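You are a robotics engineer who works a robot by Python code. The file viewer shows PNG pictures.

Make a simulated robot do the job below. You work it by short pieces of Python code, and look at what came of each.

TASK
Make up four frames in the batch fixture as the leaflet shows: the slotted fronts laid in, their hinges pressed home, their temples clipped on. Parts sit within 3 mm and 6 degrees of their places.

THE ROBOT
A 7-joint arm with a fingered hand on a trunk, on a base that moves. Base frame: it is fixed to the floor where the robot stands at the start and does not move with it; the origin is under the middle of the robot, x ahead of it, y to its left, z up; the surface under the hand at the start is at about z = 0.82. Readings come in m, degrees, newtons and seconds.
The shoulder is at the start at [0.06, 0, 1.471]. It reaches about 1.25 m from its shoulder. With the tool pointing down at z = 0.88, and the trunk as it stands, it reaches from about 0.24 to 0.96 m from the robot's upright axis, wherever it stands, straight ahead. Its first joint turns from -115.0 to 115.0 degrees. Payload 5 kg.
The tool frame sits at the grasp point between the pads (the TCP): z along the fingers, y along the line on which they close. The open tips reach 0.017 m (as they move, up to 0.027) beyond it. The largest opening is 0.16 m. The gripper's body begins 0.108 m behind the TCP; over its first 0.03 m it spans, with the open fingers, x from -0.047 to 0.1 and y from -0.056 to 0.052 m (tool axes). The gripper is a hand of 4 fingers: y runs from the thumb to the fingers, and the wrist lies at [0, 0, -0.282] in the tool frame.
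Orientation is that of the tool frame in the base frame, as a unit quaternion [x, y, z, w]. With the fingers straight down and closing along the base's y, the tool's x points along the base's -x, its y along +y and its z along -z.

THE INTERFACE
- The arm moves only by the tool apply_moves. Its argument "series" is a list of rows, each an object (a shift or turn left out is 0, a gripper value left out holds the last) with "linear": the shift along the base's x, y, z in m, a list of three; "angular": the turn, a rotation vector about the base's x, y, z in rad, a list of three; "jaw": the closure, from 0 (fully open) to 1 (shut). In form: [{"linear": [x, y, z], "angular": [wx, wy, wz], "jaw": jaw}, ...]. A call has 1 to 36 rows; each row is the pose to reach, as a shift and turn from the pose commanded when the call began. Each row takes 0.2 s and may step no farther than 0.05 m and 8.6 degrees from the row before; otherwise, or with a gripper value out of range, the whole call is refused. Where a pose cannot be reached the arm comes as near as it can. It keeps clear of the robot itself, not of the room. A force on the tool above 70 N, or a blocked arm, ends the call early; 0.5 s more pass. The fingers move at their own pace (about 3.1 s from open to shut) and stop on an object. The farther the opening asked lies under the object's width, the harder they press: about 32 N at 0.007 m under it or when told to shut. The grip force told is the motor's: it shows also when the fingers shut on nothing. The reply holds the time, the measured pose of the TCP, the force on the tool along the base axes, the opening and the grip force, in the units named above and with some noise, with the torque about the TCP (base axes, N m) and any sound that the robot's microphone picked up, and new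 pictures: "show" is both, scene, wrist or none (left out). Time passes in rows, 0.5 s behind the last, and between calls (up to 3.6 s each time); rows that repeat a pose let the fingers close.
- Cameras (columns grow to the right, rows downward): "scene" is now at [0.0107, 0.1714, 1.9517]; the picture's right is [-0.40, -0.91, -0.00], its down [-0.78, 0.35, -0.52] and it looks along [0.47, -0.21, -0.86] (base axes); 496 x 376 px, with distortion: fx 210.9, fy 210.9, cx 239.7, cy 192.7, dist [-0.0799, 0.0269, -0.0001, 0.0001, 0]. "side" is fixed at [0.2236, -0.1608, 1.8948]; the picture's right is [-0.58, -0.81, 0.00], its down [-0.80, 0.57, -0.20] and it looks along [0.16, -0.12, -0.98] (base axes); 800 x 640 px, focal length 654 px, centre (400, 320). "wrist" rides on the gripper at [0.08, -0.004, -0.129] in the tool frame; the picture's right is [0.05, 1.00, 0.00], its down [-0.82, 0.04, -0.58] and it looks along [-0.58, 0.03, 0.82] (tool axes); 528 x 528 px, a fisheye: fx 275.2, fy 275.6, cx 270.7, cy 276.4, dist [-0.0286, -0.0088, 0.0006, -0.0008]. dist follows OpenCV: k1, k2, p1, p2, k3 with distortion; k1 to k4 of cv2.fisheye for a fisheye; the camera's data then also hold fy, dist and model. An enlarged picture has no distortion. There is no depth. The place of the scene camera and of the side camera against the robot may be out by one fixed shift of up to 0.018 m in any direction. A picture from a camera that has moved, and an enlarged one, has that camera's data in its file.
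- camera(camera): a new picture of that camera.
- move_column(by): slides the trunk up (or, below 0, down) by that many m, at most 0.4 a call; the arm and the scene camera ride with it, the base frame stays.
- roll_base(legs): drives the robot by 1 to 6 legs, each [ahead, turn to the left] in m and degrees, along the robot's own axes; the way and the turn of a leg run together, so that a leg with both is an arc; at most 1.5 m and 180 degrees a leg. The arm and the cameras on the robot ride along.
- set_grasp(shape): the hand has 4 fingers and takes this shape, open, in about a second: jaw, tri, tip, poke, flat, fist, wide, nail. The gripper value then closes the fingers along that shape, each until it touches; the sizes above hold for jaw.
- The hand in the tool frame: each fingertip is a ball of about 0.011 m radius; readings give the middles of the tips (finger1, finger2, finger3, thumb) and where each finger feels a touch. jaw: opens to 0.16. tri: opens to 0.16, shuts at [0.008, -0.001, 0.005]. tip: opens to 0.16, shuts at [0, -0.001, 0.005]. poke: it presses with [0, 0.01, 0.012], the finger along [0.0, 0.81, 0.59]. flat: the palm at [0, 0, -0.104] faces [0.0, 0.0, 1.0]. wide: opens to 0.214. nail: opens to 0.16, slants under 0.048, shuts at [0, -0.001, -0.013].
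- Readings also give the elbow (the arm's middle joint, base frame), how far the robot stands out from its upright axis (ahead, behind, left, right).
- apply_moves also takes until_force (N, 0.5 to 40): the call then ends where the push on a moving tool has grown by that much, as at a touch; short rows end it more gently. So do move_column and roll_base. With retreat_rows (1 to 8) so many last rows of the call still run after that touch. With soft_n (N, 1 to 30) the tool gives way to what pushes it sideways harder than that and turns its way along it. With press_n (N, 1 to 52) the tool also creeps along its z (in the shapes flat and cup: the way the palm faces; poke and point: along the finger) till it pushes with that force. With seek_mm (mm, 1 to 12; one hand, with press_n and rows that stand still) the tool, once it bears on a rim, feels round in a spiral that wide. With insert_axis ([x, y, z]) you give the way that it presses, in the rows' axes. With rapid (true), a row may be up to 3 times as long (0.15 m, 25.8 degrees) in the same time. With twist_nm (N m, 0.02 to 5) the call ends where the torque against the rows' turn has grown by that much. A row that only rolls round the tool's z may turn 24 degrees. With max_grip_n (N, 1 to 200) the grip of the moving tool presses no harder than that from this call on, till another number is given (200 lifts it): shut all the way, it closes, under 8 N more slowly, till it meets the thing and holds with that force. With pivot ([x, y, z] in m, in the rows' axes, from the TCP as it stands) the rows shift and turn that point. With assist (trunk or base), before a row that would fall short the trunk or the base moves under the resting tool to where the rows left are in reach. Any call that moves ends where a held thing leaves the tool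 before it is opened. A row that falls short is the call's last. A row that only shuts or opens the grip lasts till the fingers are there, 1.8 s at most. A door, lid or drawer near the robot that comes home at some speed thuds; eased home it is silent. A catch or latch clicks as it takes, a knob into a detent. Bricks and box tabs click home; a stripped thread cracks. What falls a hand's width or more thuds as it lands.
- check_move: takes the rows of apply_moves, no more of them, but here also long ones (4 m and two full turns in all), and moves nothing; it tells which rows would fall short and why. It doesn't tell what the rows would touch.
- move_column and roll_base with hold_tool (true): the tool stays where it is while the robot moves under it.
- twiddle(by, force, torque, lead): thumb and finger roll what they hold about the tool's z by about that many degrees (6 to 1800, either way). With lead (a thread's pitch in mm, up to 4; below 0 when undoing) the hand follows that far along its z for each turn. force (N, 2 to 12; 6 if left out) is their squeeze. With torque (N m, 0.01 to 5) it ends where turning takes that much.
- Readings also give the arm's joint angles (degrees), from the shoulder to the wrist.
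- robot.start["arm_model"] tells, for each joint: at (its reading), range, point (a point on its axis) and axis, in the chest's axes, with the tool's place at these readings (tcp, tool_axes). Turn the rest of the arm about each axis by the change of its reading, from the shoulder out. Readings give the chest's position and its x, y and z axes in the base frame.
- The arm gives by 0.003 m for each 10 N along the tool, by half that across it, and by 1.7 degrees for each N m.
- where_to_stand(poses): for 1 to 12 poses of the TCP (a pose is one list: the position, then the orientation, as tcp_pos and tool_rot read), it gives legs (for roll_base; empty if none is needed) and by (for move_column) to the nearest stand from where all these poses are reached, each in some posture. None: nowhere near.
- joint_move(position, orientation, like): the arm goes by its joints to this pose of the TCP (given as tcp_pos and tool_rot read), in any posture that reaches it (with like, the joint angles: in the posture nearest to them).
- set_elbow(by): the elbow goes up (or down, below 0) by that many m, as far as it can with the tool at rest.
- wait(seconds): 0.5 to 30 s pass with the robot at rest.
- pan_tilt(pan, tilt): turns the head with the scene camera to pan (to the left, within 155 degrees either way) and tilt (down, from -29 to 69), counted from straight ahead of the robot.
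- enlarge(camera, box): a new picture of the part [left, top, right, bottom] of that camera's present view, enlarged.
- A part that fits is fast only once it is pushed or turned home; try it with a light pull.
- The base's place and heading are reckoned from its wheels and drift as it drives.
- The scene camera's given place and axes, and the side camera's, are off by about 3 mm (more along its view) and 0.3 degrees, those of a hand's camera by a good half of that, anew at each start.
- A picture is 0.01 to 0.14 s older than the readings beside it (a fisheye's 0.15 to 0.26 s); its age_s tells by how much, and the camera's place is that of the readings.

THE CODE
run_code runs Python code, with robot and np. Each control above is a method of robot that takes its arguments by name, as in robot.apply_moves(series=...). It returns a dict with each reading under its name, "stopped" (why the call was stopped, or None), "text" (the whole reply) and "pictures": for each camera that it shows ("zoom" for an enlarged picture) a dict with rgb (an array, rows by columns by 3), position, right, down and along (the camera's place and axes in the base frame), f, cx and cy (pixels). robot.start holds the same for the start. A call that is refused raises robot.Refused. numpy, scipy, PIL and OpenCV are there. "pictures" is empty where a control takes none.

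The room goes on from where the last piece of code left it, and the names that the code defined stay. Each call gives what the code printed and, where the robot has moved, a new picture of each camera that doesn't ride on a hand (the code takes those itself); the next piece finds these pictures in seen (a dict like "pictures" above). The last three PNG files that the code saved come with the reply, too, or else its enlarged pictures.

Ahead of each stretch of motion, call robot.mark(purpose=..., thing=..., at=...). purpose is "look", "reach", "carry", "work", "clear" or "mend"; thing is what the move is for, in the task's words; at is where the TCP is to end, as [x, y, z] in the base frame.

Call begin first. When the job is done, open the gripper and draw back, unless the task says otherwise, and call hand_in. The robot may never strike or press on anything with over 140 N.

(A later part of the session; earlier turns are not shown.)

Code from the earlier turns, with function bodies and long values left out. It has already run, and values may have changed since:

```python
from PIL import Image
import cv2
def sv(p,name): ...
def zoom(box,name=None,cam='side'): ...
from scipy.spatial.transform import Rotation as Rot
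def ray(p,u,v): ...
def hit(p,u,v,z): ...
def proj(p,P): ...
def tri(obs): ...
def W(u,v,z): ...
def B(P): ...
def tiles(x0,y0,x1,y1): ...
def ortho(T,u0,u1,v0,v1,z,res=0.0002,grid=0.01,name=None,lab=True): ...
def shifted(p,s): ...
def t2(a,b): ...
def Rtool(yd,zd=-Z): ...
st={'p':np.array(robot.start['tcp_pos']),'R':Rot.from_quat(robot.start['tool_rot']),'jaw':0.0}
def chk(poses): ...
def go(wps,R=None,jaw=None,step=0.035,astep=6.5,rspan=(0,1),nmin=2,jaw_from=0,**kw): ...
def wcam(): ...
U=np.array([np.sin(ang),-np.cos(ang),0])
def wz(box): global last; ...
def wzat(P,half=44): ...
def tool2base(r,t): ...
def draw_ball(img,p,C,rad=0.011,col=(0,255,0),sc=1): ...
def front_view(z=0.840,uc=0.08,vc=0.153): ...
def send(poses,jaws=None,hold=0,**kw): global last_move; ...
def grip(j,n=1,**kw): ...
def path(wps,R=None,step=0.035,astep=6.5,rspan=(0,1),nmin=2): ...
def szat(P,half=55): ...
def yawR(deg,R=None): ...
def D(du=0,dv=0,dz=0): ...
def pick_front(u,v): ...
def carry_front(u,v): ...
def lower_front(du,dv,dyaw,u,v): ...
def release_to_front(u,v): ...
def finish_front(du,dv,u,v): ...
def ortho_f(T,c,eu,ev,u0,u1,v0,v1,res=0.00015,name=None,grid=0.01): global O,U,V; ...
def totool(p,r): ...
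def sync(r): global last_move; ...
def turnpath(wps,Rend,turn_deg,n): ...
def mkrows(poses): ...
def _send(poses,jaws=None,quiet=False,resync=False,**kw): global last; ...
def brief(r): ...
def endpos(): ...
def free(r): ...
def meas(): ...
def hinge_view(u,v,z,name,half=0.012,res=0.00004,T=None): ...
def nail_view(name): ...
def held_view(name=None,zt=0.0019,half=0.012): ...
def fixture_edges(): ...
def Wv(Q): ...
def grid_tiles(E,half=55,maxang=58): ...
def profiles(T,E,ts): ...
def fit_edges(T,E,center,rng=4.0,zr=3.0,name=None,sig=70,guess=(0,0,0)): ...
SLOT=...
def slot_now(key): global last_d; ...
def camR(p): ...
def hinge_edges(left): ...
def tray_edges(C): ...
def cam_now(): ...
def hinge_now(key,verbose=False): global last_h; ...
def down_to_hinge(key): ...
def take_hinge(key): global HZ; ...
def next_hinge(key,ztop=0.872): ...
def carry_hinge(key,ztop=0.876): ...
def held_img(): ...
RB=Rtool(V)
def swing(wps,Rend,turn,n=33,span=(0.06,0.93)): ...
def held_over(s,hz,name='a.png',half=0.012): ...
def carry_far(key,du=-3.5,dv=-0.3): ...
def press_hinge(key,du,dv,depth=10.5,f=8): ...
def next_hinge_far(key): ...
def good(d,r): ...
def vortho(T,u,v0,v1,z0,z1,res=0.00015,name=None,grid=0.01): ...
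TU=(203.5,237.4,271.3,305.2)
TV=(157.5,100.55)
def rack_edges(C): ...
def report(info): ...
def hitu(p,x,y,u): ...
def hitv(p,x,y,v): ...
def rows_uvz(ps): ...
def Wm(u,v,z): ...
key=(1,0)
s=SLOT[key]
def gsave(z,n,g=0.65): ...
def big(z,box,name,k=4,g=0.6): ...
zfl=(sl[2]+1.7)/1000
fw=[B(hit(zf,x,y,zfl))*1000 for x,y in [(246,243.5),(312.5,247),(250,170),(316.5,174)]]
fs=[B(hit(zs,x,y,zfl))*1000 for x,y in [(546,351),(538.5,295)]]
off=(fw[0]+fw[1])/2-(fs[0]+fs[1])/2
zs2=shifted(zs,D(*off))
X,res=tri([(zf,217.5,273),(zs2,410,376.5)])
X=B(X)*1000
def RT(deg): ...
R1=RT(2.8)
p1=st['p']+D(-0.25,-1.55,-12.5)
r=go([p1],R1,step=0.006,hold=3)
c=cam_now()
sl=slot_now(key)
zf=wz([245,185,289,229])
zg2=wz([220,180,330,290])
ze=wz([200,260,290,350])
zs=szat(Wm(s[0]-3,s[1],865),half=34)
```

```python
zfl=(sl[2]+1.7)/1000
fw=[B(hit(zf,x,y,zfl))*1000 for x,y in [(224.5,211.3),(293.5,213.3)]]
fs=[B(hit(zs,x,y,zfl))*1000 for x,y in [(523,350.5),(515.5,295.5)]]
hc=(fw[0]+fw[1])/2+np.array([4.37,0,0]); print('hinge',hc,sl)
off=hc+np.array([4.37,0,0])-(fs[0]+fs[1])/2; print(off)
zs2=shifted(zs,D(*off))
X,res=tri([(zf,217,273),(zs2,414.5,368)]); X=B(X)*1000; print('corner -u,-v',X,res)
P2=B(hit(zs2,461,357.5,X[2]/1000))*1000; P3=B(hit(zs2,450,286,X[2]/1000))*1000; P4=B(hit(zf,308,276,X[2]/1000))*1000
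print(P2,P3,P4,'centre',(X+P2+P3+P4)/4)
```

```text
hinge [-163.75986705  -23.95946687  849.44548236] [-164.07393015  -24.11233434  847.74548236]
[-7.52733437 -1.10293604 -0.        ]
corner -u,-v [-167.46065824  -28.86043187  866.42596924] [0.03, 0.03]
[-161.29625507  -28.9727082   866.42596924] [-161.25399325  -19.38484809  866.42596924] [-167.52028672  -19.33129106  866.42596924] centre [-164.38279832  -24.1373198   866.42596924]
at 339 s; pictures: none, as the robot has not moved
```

```python
p0=st['p']+D(0.5,0.05,0)
robot.mark(purpose='work',thing='temple',at=(p0+D(0,0,-10.5)).tolist())
dzs=[-1,-2.5,-4,-5.2,-6.2,-7.1,-8,-8.8,-9.6,-10.4,-11.2,-12.0]
r=send([(p0+D(0,0,z),R1) for z in dzs],until_force=8)
print(r['text'][:700]); print(B(st['p'])*1000)
zf=wz([245,185,289,229]); zs=szat(Wm(s[0]-3,s[1],865),half=34)
big(zs,(400,230,600,390),'a.png',5)
big(zf,(190,170,350,340),'b.png',5)
```

```text
t=341.1 uvz=[-163.2  -24.3  926.9] F=[-1.  -0.7  5.5] w=0.0054 gf=12.2 | touch: [-, [0.0003, 0.0042, 0.005], -, [0.0003, -0.0032, 0.0045]] | heard: snap
clock: 341.1
tcp_pos: [0.5052, 0.1528, 0.9269]
tool_rot: [0.827, 0.562, 0.013, 0.018]
ft_force: [-0.3, 1.2, 5.5]
moment: [-0.02, 0.01, -0.01]
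gripper_width: 0.0054
gripper_force: 12.2
shape: tip
fingertips: [[0.0304, 0.0958, 0.0048], [-0.0014, 0.0116, 0.0056], [-0.0294, 0.0946, 0.0042], [-0.0002, -0.014, 0.0032]]
touch: [-, [0.0003, 0.0042, 0.005], -, [0.0003, -0.0032, 0.0045]]
joint angles: [-18.9, 61.5, 0.7, 124.2, 17.0, -8.0, 24.4]
elbow: [0.4948, 0.156, 1.6723]
joints allow a turn about the tool's z of: [240.0, -320.0]
trunk travel left (down, up): [-0.826, 0.164]
robot x, y, heading: [0.0044, -0.0004, 0.5]
stands out: [0.617, 0.31, 0.35, 0.35]
chest position: [0.0056, 0.0011, 1.4704]
ch
[-162.35  -24.3   923.5 ]
at 341 s; pictures: scene, side, a.png, b.png
```

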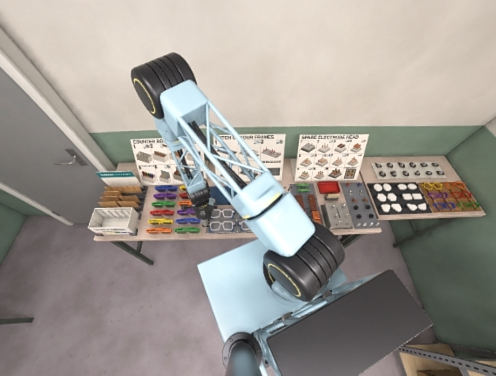

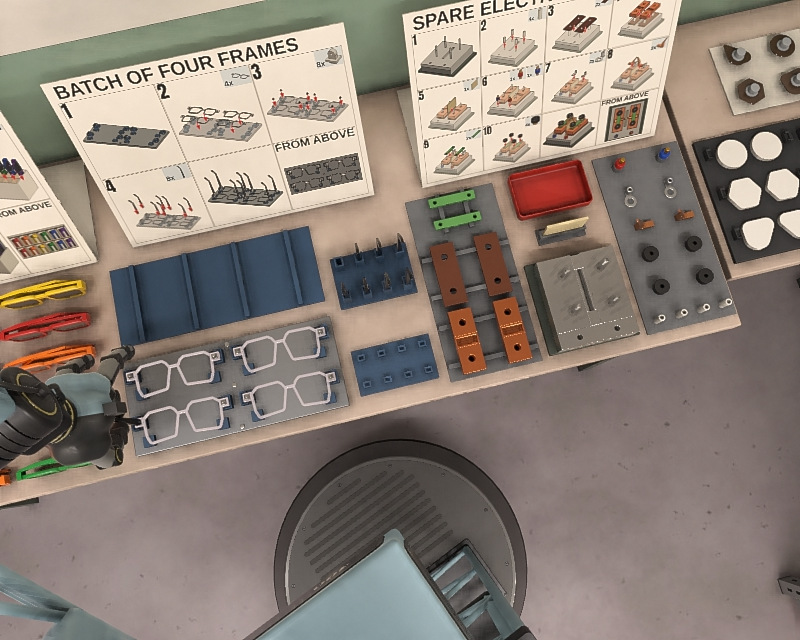

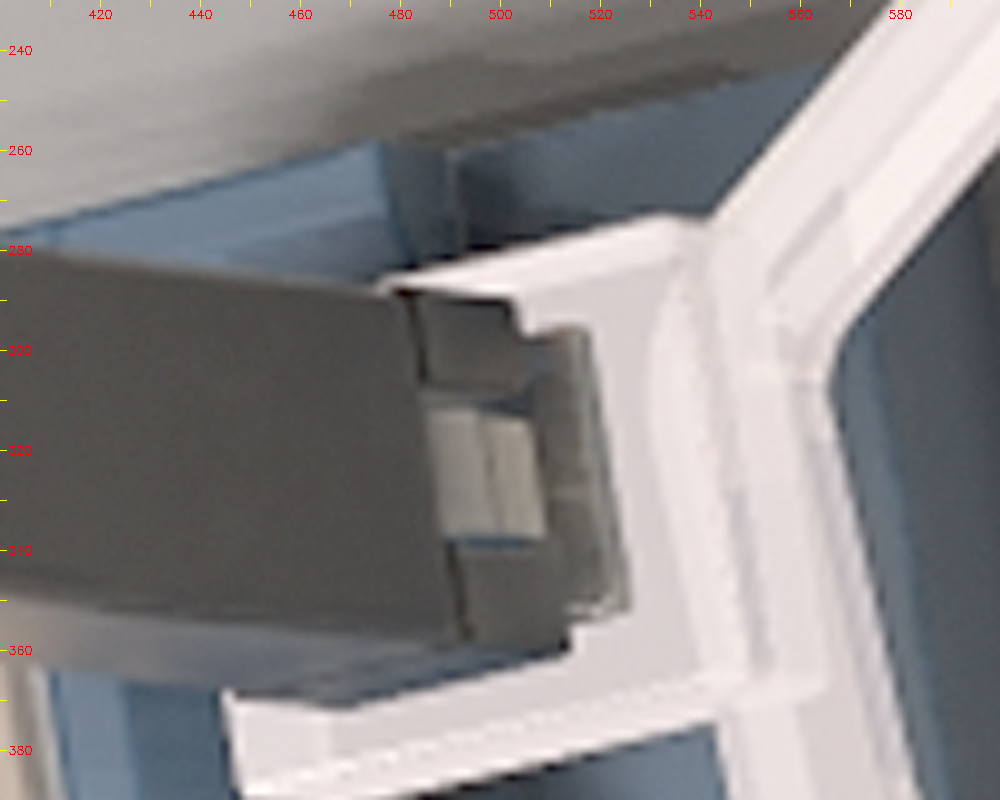

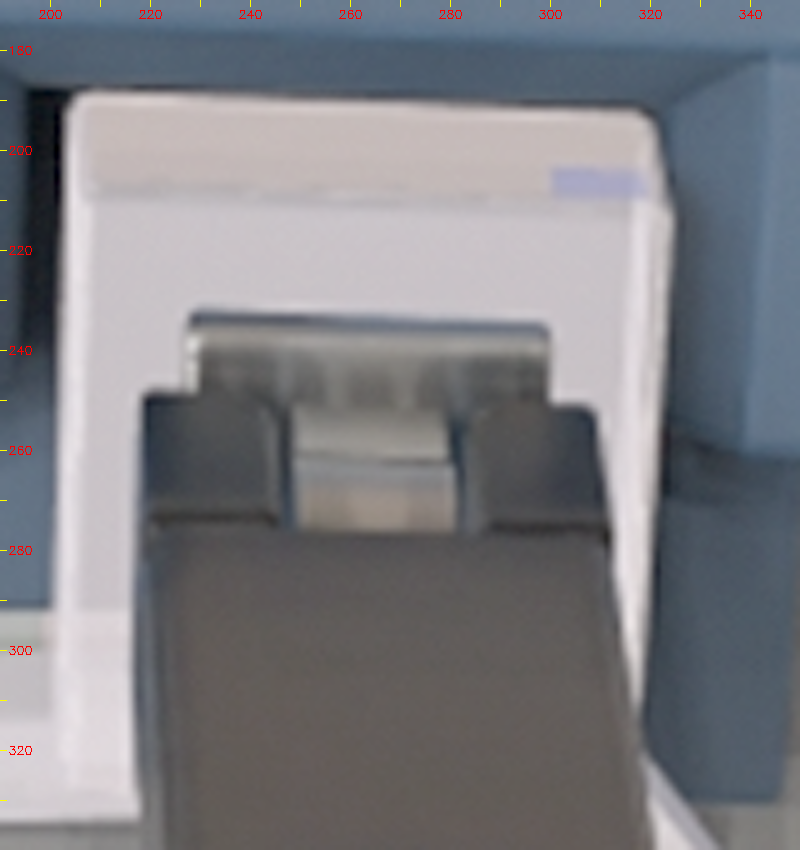

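```python
pseat=st['p'].copy()
r=send([(pseat+D(0,0,2.5),R1),(pseat+D(0,0,4.8),R1)],hold=2)
zf3=wz([245,185,289,229]); zs3=szat(Wm(s[0]-3,s[1],865),half=34)
big(zs3,(400,230,600,390),'a.png',5)
big(zf3,(190,150,350,340),'b.png',5)
```

```text
t=342.0 uvz=[-164.7  -23.6  927. ] F=[0.8 0.3 0.4] w=0.0052 gf=11.6 | mean force: [-0.07, -0.09, 0.18] | touch: [-, [-0.0007, 0.0032, 0.0045], -, [0.0003, -0.0042, 0.0041]]
at 342 s; pictures: scene, side, a.png, b.png
```

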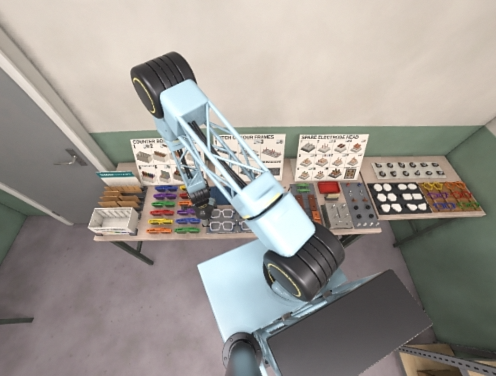

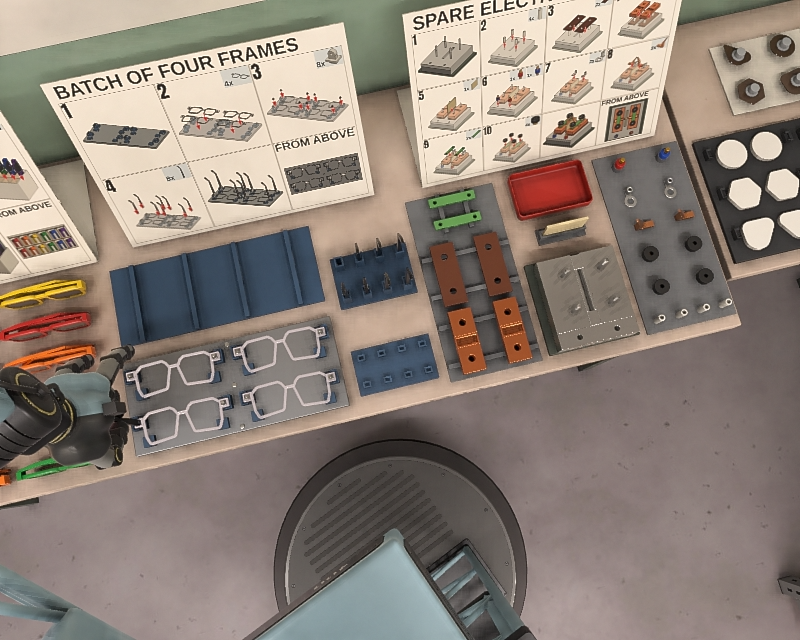

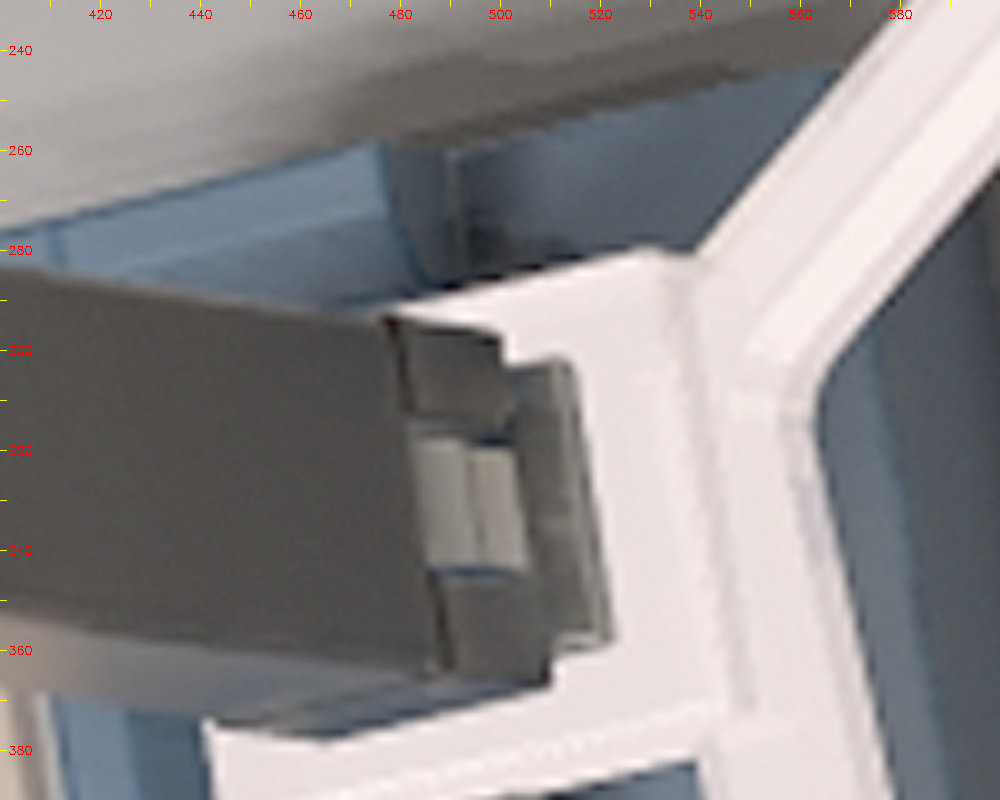

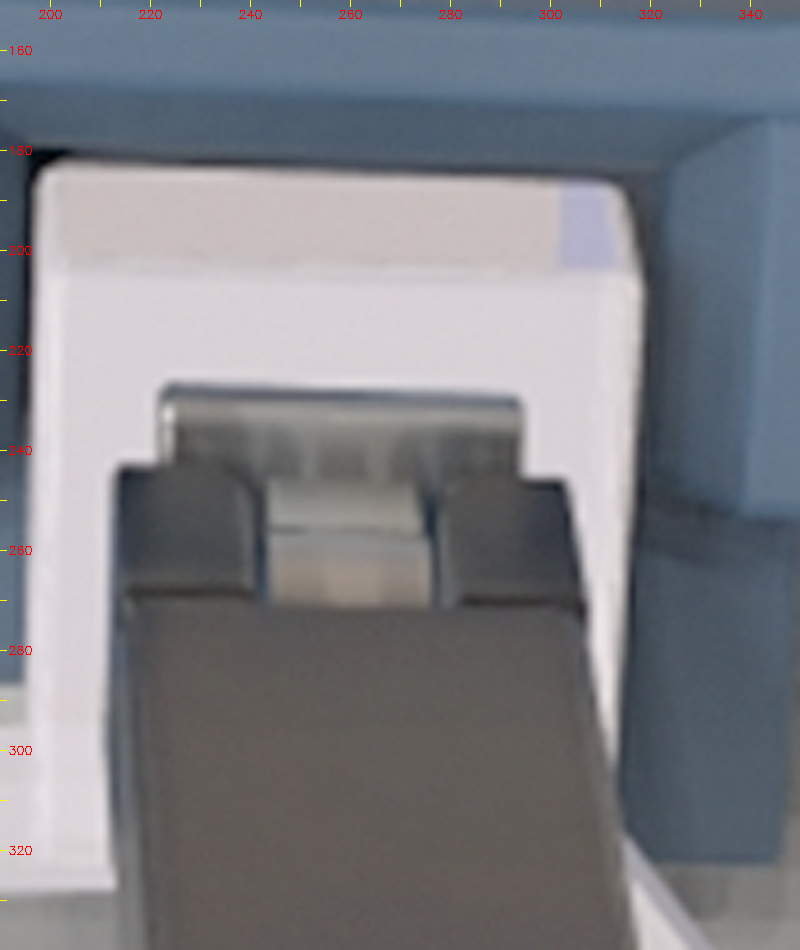

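```python
pd=pseat+D(0,0,1.3)
r=send([(pseat+D(0,0,2.8),R1),(pd,R1)])
robot.mark(purpose='clear',thing='temple',at=(pd+D(30,0,0)).tolist())
r=grip(0.9,1,hold=1)
print(free(r),r['gripper_width'],r['fingertips'])
c=cam_now()
zf=wz([245,185,289,229]); zg2=wz([220,180,330,290]); ze=wz([200,260,290,350])
big(zf,(190,150,350,340),'a.png',5)
vortho([zf,zg2,ze],(c[0]+79.8-3.1)/1000,-0.06,0.0,0.84,1.00,res=0.00015,name='c.png');
```

```text
t=342.6 uvz=[-164.5  -24.6  926.5] F=[-0.1  0.8  3. ] w=0.0045 gf=11.8 | touch: [-, [-0.0005, 0.004, 0.006], -, [0.0011, -0.0044, 0.0037]]
t=344.3 uvz=[-164.1  -23.1  926.1] F=[0.5 0.9 0.4] w=0.0146 gf=0.0 | mean force: [-0.11, -0.04, 1.32]
True 0.0146 [[0.0308, 0.1218, -0.0117], [-0.0003, 0.018, 0.0059], [-0.0296, 0.1237, -0.0137], [-0.0006, -0.0198, 0.0042]]
at 344 s; pictures: scene, side, a.png, c.png
```

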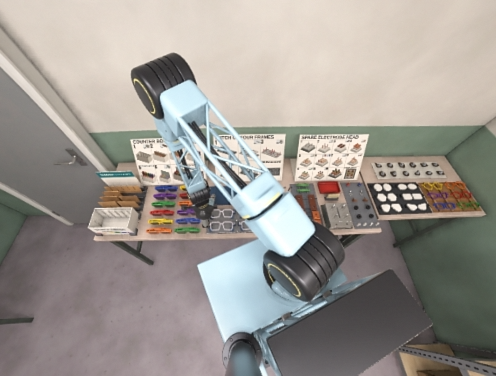

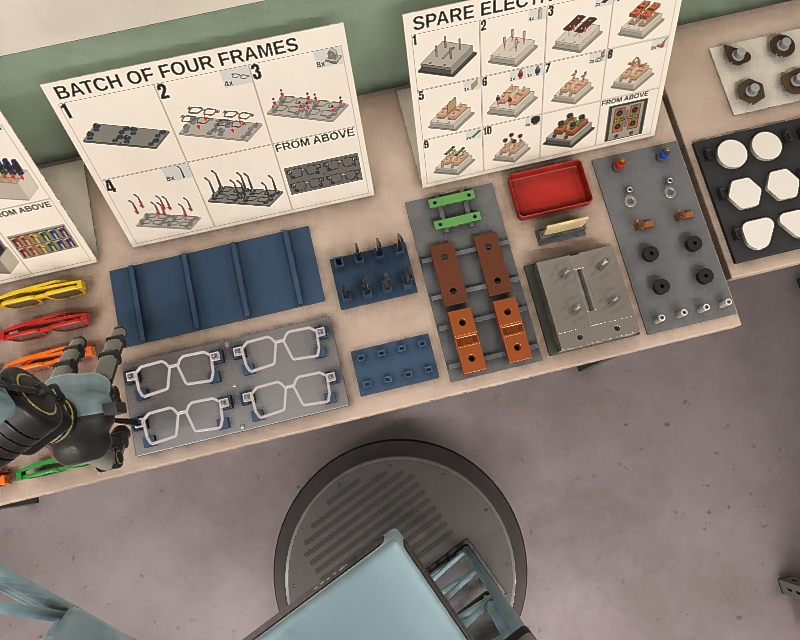

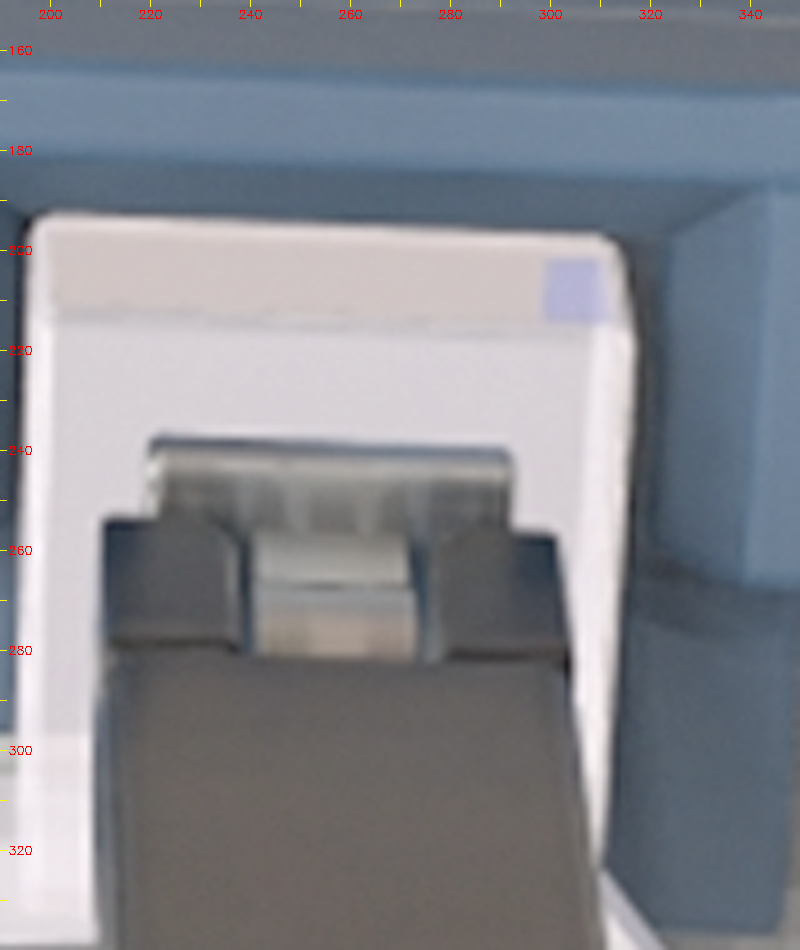

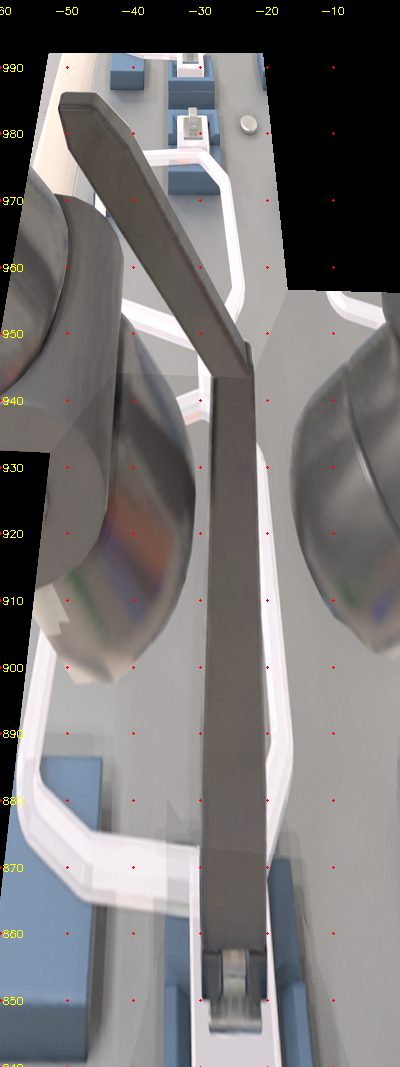

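```python
def check_rack(i,j):
    c=cam_now(); E=rack_edges(c); TF=grid_tiles(E); d,yw,info=fit_edges(TF,E,(TU[i],TV[j]),guess=(-5,2,0))
    pin=c+np.array([79.8,4.5,-128.5]); hol=np.array([TU[i]+d[0],TV[j]+d[1]])
    print('rack d',d.round(2),'n',info['n'],'rms %.2f'%info['rms'],'holder-pinch',(hol-pin[:2]).round(2),'pinch z %.1f'%(pin[2]-d[2]))
    zg=wz([220,180,330,290]); ze=wz([200,260,290,350])
    vortho([zg,ze],(hol[0]-2.5)/1000,(hol[1]-35)/1000,(hol[1]+20)/1000,0.84,0.97,res=0.00015,name='c.png'); gsave(zg,'a.png')
    return hol-pin[:2]
u0,v0,z0=B(st['p'])*1000
tu,tv=TU[0]-4.0,TV[1]+0.4
ps=path([Wm(u0+8,v0-1.2,z0),Wm(u0+32,v0-1.2,z0),Wm(u0+75,v0+12,z0),Wm(60,80,918),Wm(140,tv,909),Wm(tu-25,tv,906.3),Wm(tu,tv,906)],RB,step=0.04,rspan=(0.15,0.7))
print(rows_uvz(ps))
```

```text
[[-160.1  -24.8  924.8]
 [-152.2  -25.5  924.8]
 [-138.   -25.5  924.8]
 [-117.7  -23.8  924.8]
 [ -92.3  -14.3  924.8]
 [ -64.    -0.9  924.6]
 [ -34.    19.1  923.7]
 [  -2.7   42.8  922.1]
 [  29.7   65.2  920.1]
 [  63.2   81.2  917.8]
 [  97.    93.2  914.1]
 [ 128.1  100.2  910.2]
 [ 154.5  101.   907.6]
 [ 175.1  101.   906.3]
 [ 189.3  101.   906.1]
 [ 197.2  101.   906. ]
 [ 199.5  101.   906. ]]
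at 344 s; pictures: none, as the robot has not moved
```

```python
robot.mark(purpose='reach',thing='temple',at=Wm(tu,tv,906).tolist())
r=send(ps,hold=3); print(r['stopped'],free(r),r['fingertips'])
e=check_rack(0,1)
```

```text
t=348.5 uvz=[198.9 102.6 905.7] F=[-0.1 -1.1  0.9] w=0.0159 gf=0.0 | mean force: [-0.08, 0.12, 0.14]
None True [[0.0306, 0.1234, -0.015], [-0.0003, 0.018, 0.0059], [-0.0299, 0.1221, -0.0126], [-0.0002, -0.0208, 0.0038]]
rack d [-4.2   2.74  1.  ] n 130 rms 0.09 holder-pinch [ 0.5  -0.21] pinch z 905.4
at 349 s; pictures: scene, side, c.png, a.png
```

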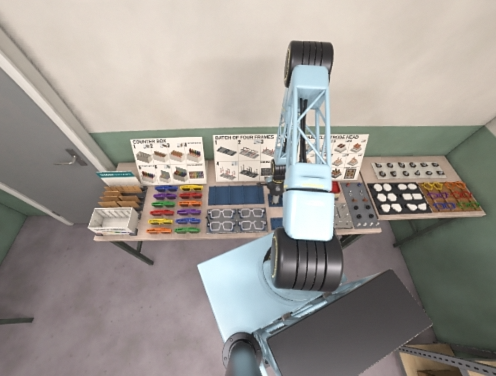

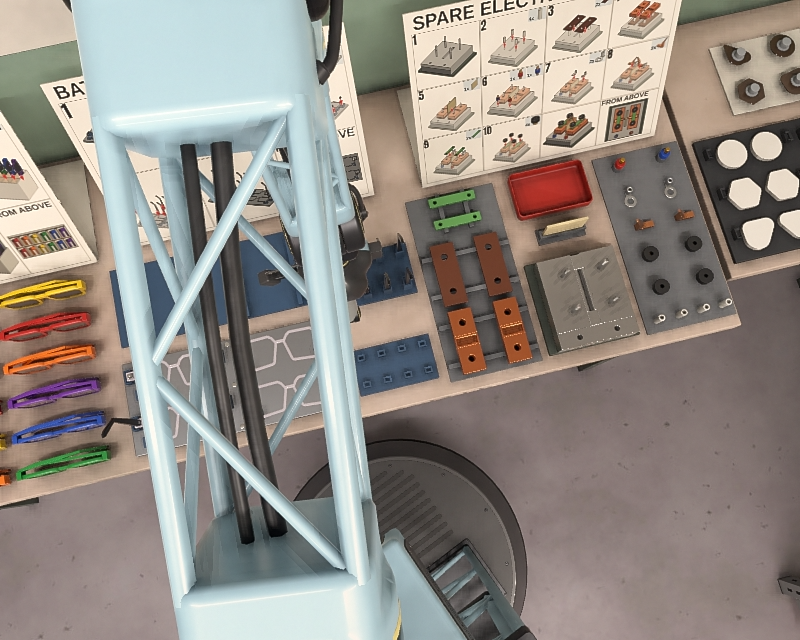

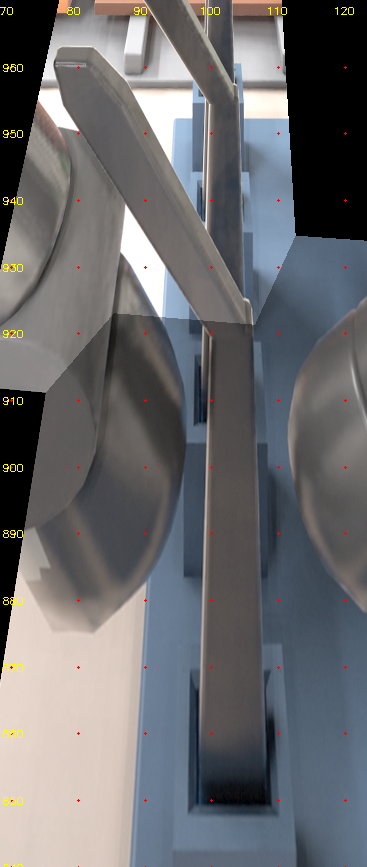

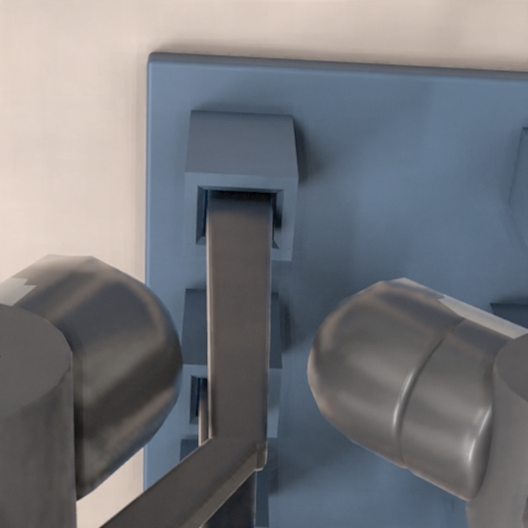

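```python
# in-hand reference from temple 1: height of the shaft's lower edge under the camera, along the upright temple
REF_DZ=1064.1-866.43
def pinch(e):
    p1=st['p']+D(e[0]-0.6,e[1]-0.1,0)
    r=send([(p1,RB)]*3,[st['jaw'],1.0,1.0],hold=1,max_grip_n=12) if np.hypot(e[0]-0.6,e[1]-0.1)>0.7 else send([(p1,RB)]*2,[1.0,1.0],hold=1,max_grip_n=12)
    print(r['gripper_width'],r['gripper_force'],r['fingertips'],r.get('touch'))
    return 0.002<r['gripper_width']<0.009 and r['gripper_force']>8
def look_foot(key):
    global zf,sl,cc
    cc=cam_now(); sl=slot_now(key)
    zf=wz([245,185,289,229]); zg2=wz([220,180,330,290]); ze=wz([200,260,290,350])
    big(zf,(180,150,350,320),'b.png',5)
    vortho([zf,zg2,ze],(cc[0]+76.0)/1000,(sl[1]-35)/1000,(sl[1]+20)/1000,0.84,1.00,res=0.00018,name='c.png')
ok=pinch(e)
key=(1,2); s=SLOT[key]; hu,hv=s[0]-4.75,s[1]-1.5
if ok:
    u0,v0,z0=B(st['p'])*1000
    robot.mark(purpose='carry',thing='temple',at=Wm(hu,hv,925).tolist())
    ps=path([Wm(u0,v0,925),Wm(u0,v0,951),Wm(u0-18,v0-3,959),Wm(u0-70,v0-35,959),Wm(hu+22,hv+15,951),Wm(hu+3,hv+2,943),Wm(hu,hv,937)],R1,step=0.035,rspan=(0.25,0.85))
    r=send(ps,hold=3); print(r['stopped'],r['fingertips'])
    look_foot(key)
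```

```text
t=350.0 uvz=[198.8 102.8 905.7] F=[ 0.1 -0.2  0.2] w=0.0042 gf=12.4 | mean force: [0.11, -0.22, 0.21] | touch: [-, [0.0004, 0.0029, 0.0058], -, [-0.0006, -0.0054, 0.004]]
0.0042 12.4 [[0.03, 0.1102, -0.005], [-0.0003, 0.0102, 0.0057], [-0.0294, 0.1095, -0.002], [0.0001, -0.0145, 0.0027]] [None, [0.0004, 0.0029, 0.0058], None, [-0.0006, -0.0054, 0.004]]
t=353.6 uvz=[  9.8 -23.6 936.3] F=[-0.7  0.3 -0.2] w=0.0033 gf=12.2 | mean force: [-0.18, -0.03, 0.05] | touch: [-, [0.0003, 0.0032, 0.0058], -, [-0.0001, -0.0049, 0.0047]]
None [[0.0302, 0.094, 0.0042], [-0.0003, 0.0102, 0.0057], [-0.03, 0.0953, 0.0038], [0.0, -0.0151, 0.0042]]
slot [  7.36 -23.79 848.58] d [-7.64 -0.39  2.28] yaw 0.14 n 298 rms 0.09
at 354 s; pictures: scene, side, b.png, c.png
```

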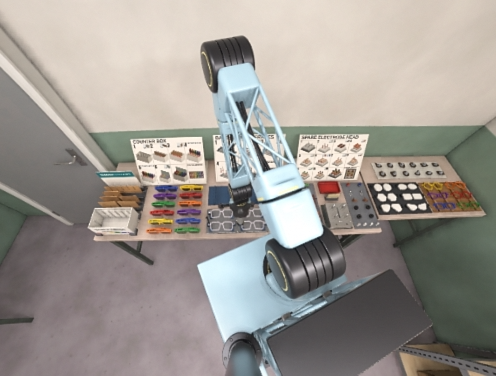

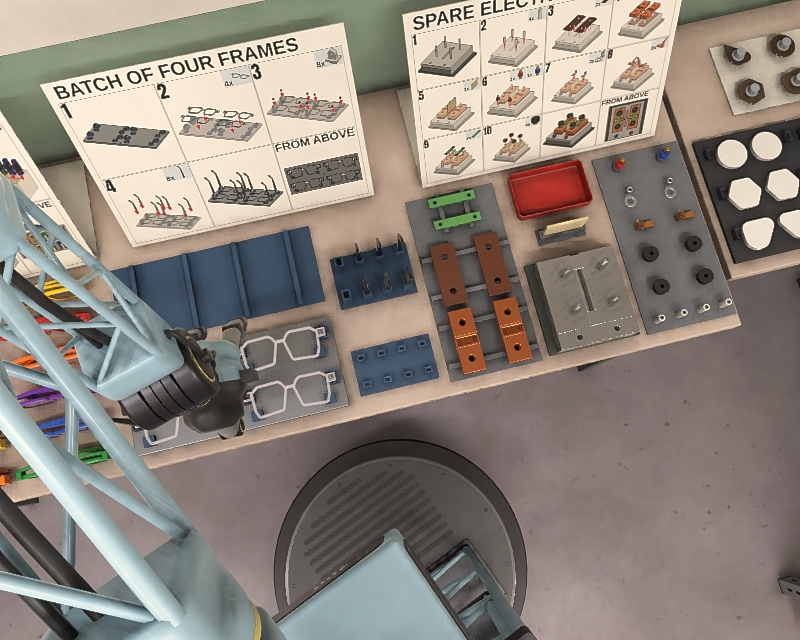

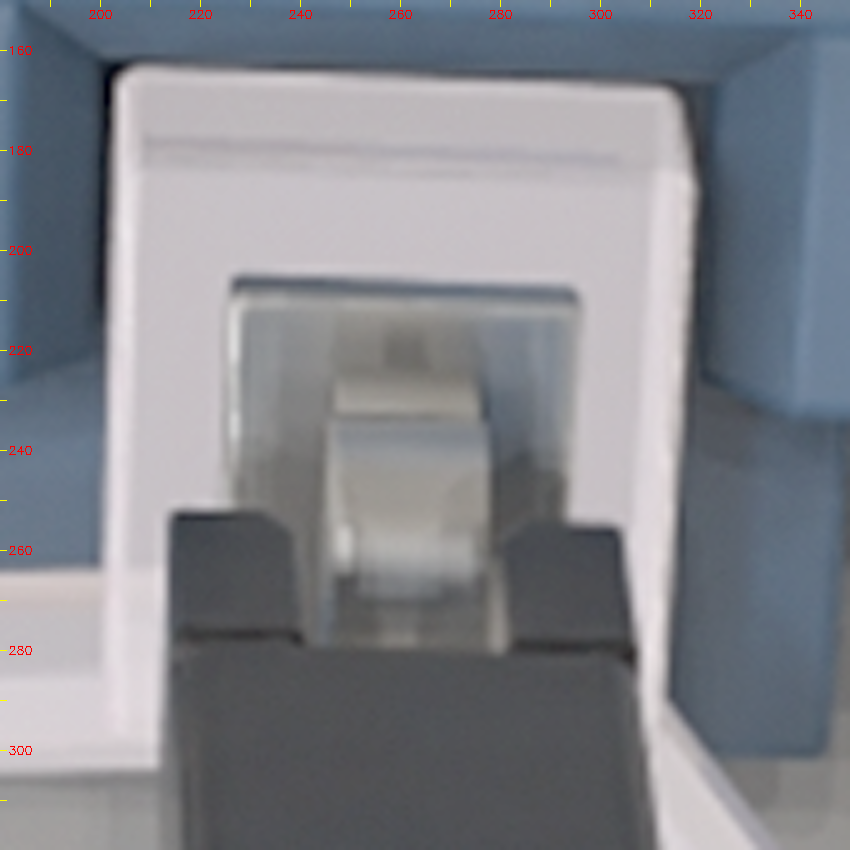

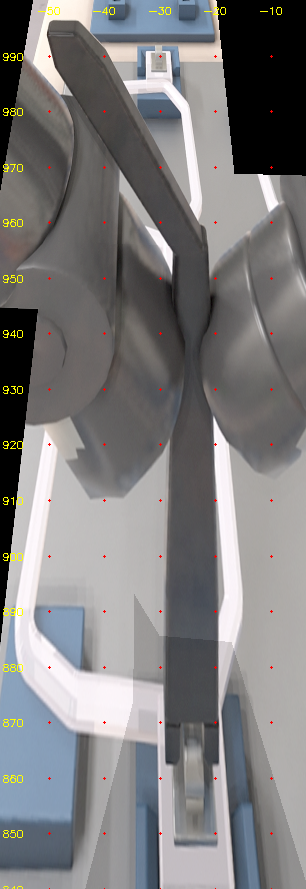

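```python
def align(fL,fR,hL,hR):
    zft=(cc[2]-REF_DZ)/1000; zfl=(sl[2]+1.7)/1000
    f=(B(hit(zf,*fL,zft))+B(hit(zf,*fR,zft)))*500+np.array([3.1,0,0])
    h=(B(hit(zf,*hL,zfl))+B(hit(zf,*hR,zfl)))*500+np.array([4.3,0,0])
    d=h-f; d[2]+=6.7+0.3
    print('foot',f.round(2),'hinge',h.round(2),'slot',sl.round(2),'move',d.round(2)); return d
dd=align((215,277.5),(307,281),(226.5,208),(295.5,210))
```

```text
foot [  8.07 -24.1  867.53] hinge [  7.85 -23.61 850.28] slot [  7.36 -23.79 848.58] move [ -0.22   0.49 -10.25]
at 354 s; pictures: none, as the robot has not moved
```

```python
def press(dd,R=None):
    global pseat
    R=R or st['R']
    p0=st['p']+D(dd[0],dd[1],0); h=-dd[2]
    robot.mark(purpose='work',thing='temple',at=(p0+D(0,0,-h)).tolist())
    dzs=[-0.6,-1.8,-3.4]+list(np.linspace(-5.0,-(h-2.0),4))+list(-(h-2.0)-0.8*np.arange(1,6))
    r=send([(p0+D(0,0,z),R) for z in dzs],until_force=8); pseat=st['p'].copy()
    print(r['stopped'],B(st['p'])*1000)
    return 'snap' in r['text'],r
def release():
    robot.mark(purpose='clear',thing='temple',at=(st['p']+D(0,-1.2,1)).tolist())
    r=send([(st['p']+D(0,-0.3,0.8),st['R'])],[0.9],hold=1); print(free(r),r['gripper_width'])
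    c=cam_now(); zf=wz([245,185,289,229]); zg2=wz([220,180,330,290]); ze=wz([200,260,290,350])
    big(zf,(180,170,350,340),'b.png',4)
    vortho([zf,zg2,ze],(c[0]+76.5)/1000,(sl[1]-35)/1000,(sl[1]+20)/1000,0.84,1.00,res=0.00018,name='c.png')
    return free(r)
sn,r=press(dd+np.array([-0.1,-0.05,0]))
if sn: release()
```

```text
t=356.4 uvz=[  8.2 -23.9 926.4] F=[ 0.4 -0.2  7.1] w=0.0038 gf=11.9 | touch: [-, [0.0007, 0.0038, 0.0059], -, [0.0003, -0.0052, 0.0039]] | heard: snap
None [  9.93170161 -24.46419398 924.74964272]
t=359.0 uvz=[  8.  -23.2 925. ] F=[ 1.  -0.1  0. ] w=0.0175 gf=0.0
True 0.0175
at 359 s; pictures: scene, side, b.png, c.png
```

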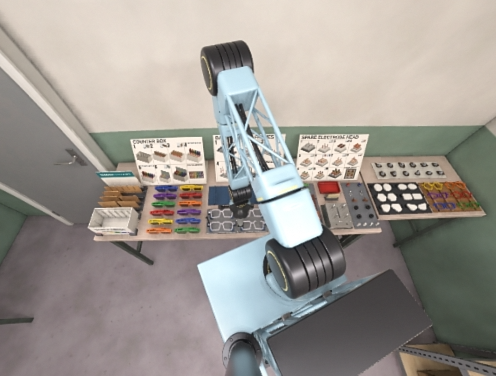

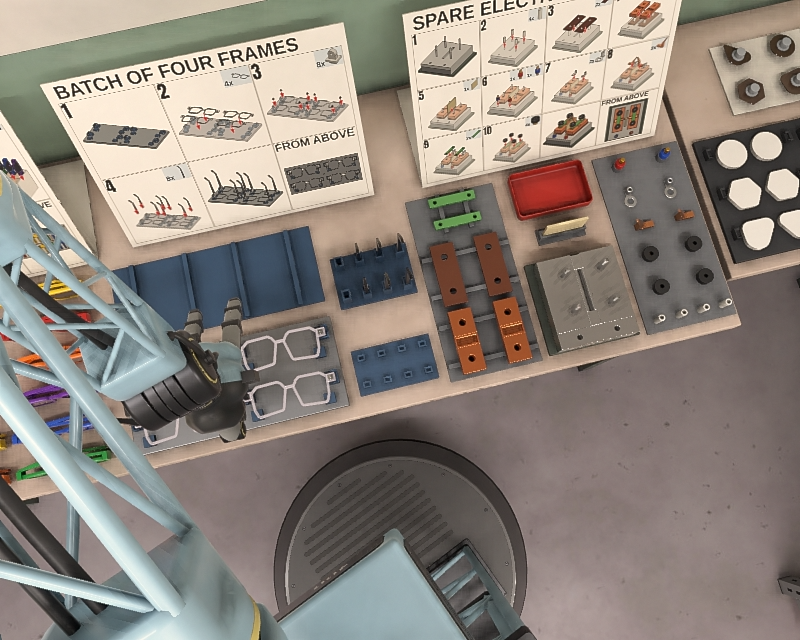

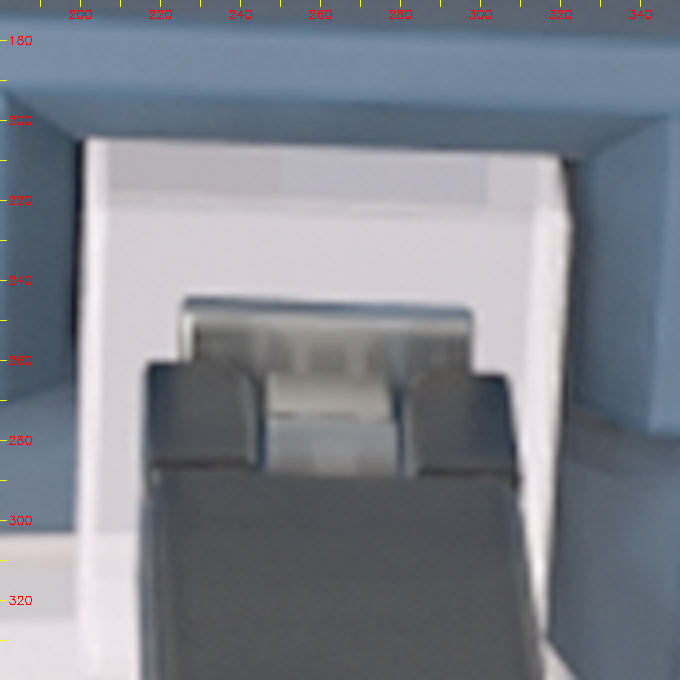

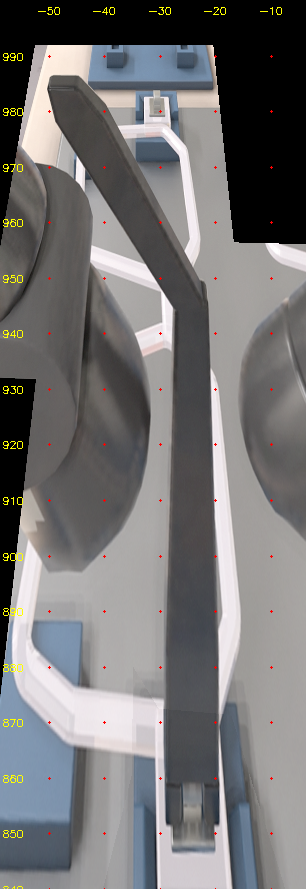

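```python
u0,v0,z0=B(st['p'])*1000
tu,tv=TU[1]-4.0,TV[0]+0.4
ps=path([Wm(u0+8,v0-0.5,z0),Wm(u0+32,v0-0.5,z0),Wm(u0+62,v0+20,z0),Wm(125,110,917),Wm(180,tv-2,909),Wm(tu-30,tv,906.5),Wm(tu,tv,906)],RB,step=0.038,rspan=(0.15,0.7))
print(rows_uvz(ps))
robot.mark(purpose='reach',thing='temple',at=Wm(tu,tv,906).tolist())
r=send(ps,hold=3); print(r['stopped'],free(r),r['fingertips'])
e=check_rack(1,0)
```

```text
[[ 12.4 -25.  925.5]
 [ 20.8 -25.3 925.5]
 [ 36.2 -25.3 925.5]
 [ 56.2 -19.7 925.5]
 [ 75.8   0.1 925.5]
 [ 90.4  27.5 924.3]
 [102.7  62.3 921.7]
 [116.6  96.6 918.5]
 [136.5 124.4 915.2]
 [161.3 147.9 911.5]
 [185.5 156.7 908.3]
 [207.4 157.9 906.4]
 [222.5 157.9 906.1]
 [230.9 157.9 906. ]
 [233.4 157.9 906. ]]
t=362.7 uvz=[232.4 157.9 904.6] F=[-0.  -0.2 -1.2] w=0.0175 gf=0.1 | mean force: [-0.38, 0.31, 0.06]
None True [[0.0291, 0.1229, -0.0127], [0.0, 0.0186, 0.0064], [-0.03, 0.1236, -0.0152], [0.0001, -0.02, 0.0044]]
rack d [-5.93  1.2   0.91] n 145 rms 0.05 holder-pinch [1.03 0.81] pinch z 905.1
at 363 s; pictures: scene, side, c.png, a.png
```

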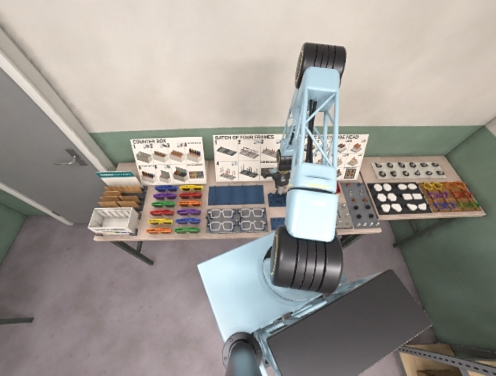

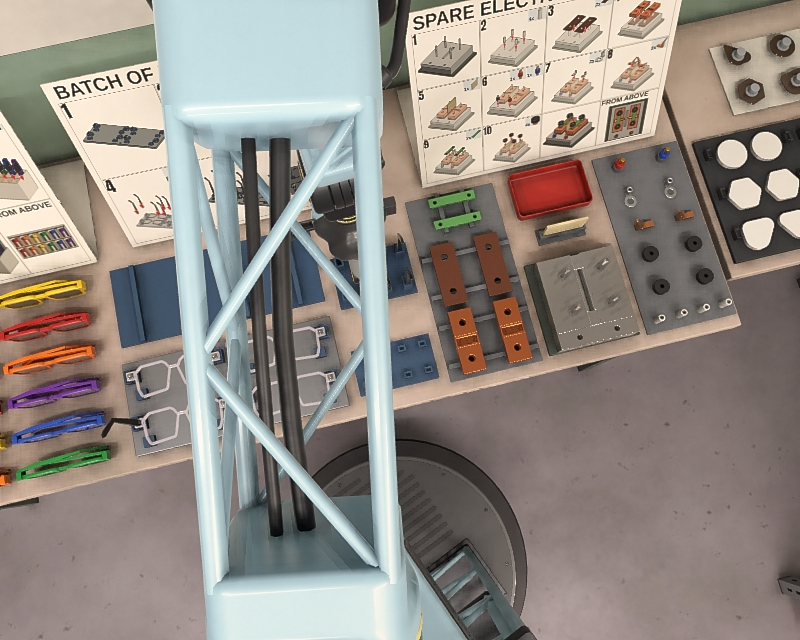

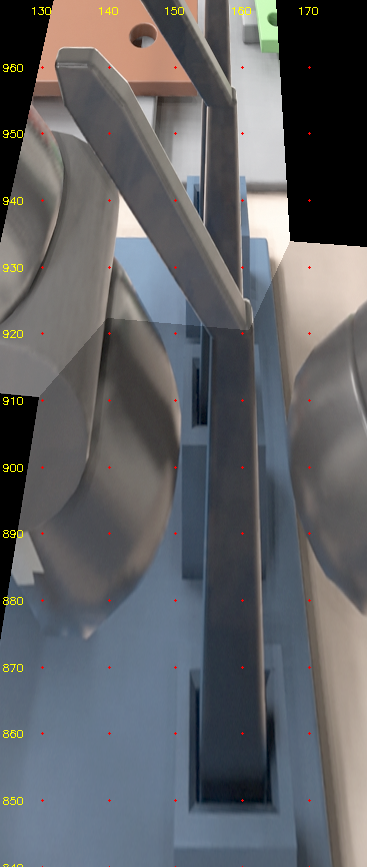

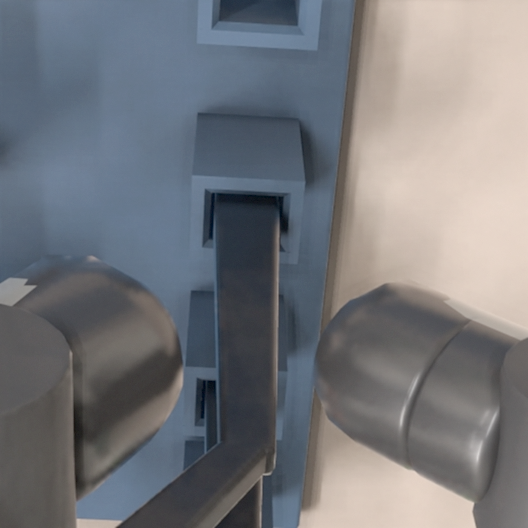

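```python
ok=pinch(e)
key=(1,1); s=SLOT[key]; hu,hv=s[0]-4.9,s[1]-1.3
if ok:
    u0,v0,z0=B(st['p'])*1000
    robot.mark(purpose='carry',thing='temple',at=Wm(hu,hv,925).tolist())
    ps=path([Wm(u0,v0,925),Wm(u0,v0,951),Wm(u0-18,v0,959),Wm(u0-75,v0-12,959),Wm(45,85,957),Wm(hu+12,40,954),Wm(hu,5,948),Wm(hu,hv+4,942),Wm(hu,hv,937)],R1,step=0.038,rspan=(0.25,0.8))
    print(rows_uvz(ps))
    r=send(ps,hold=3); print(r['stopped'],r['fingertips'])
    look_foot(key)
```

```text
t=364.8 uvz=[232.1 159.3 905.8] F=[-0.3 -0.2  0.4] w=0.0049 gf=12.0 | mean force: [-0.04, 0.03, 0.04] | touch: [-, [0.0, 0.0036, 0.0063], -, [-0.0002, -0.0039, 0.0037]]
0.0049 12.0 [[0.0304, 0.1056, -0.0005], [0.0004, 0.011, 0.0066], [-0.0296, 0.1035, 0.001], [0.0003, -0.0143, 0.0028]] [None, [0.0, 0.0036, 0.0063], None, [-0.0002, -0.0039, 0.0037]]
[[233.8 158.6 908.1]
 [233.8 158.6 915.1]
 [233.8 158.6 927.9]
 [233.8 158.6 947.7]
 [216.2 158.6 959. ]
 [187.8 154.7 959. ]
 [155.8 145.7 959. ]
 [123.3 132.4 958.8]
 [ 90.5 114.2 958.2]
 [ 58.8  93.9 957.4]
 [ 27.9  74.8 956.5]
 [ -1.1  56.  955.3]
 [-18.1  35.7 953.5]
 [-26.9  12.8 949.6]
 [-27.7  -5.8 946.1]
 [-27.7 -18.1 943. ]
 [-27.7 -23.  938.9]
 [-27.7 -24.2 937. ]]
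t=369.1 uvz=[-29.5 -23.5 936.3] F=[-0.3  1.   0. ] w=0.0049 gf=12.0 | mean force: [0.11, 0.39, -0.09] | touch: [-, [0.0006, 0.0041, 0.0053], -, [0.0003, -0.0041, 0.0036]]
None [[0.0293, 0.1028, 0.0021], [0.0004, 0.011, 0.0066], [-0.03, 0.0943, 0.0037], [0.0003, -0.0143, 0.0028]]
slot [-30.46 -22.64 847.17] d [-7.66  0.26  0.87] yaw 0.14 n 201 rms 0.07
at 369 s; pictures: scene, side, b.png, c.png
```

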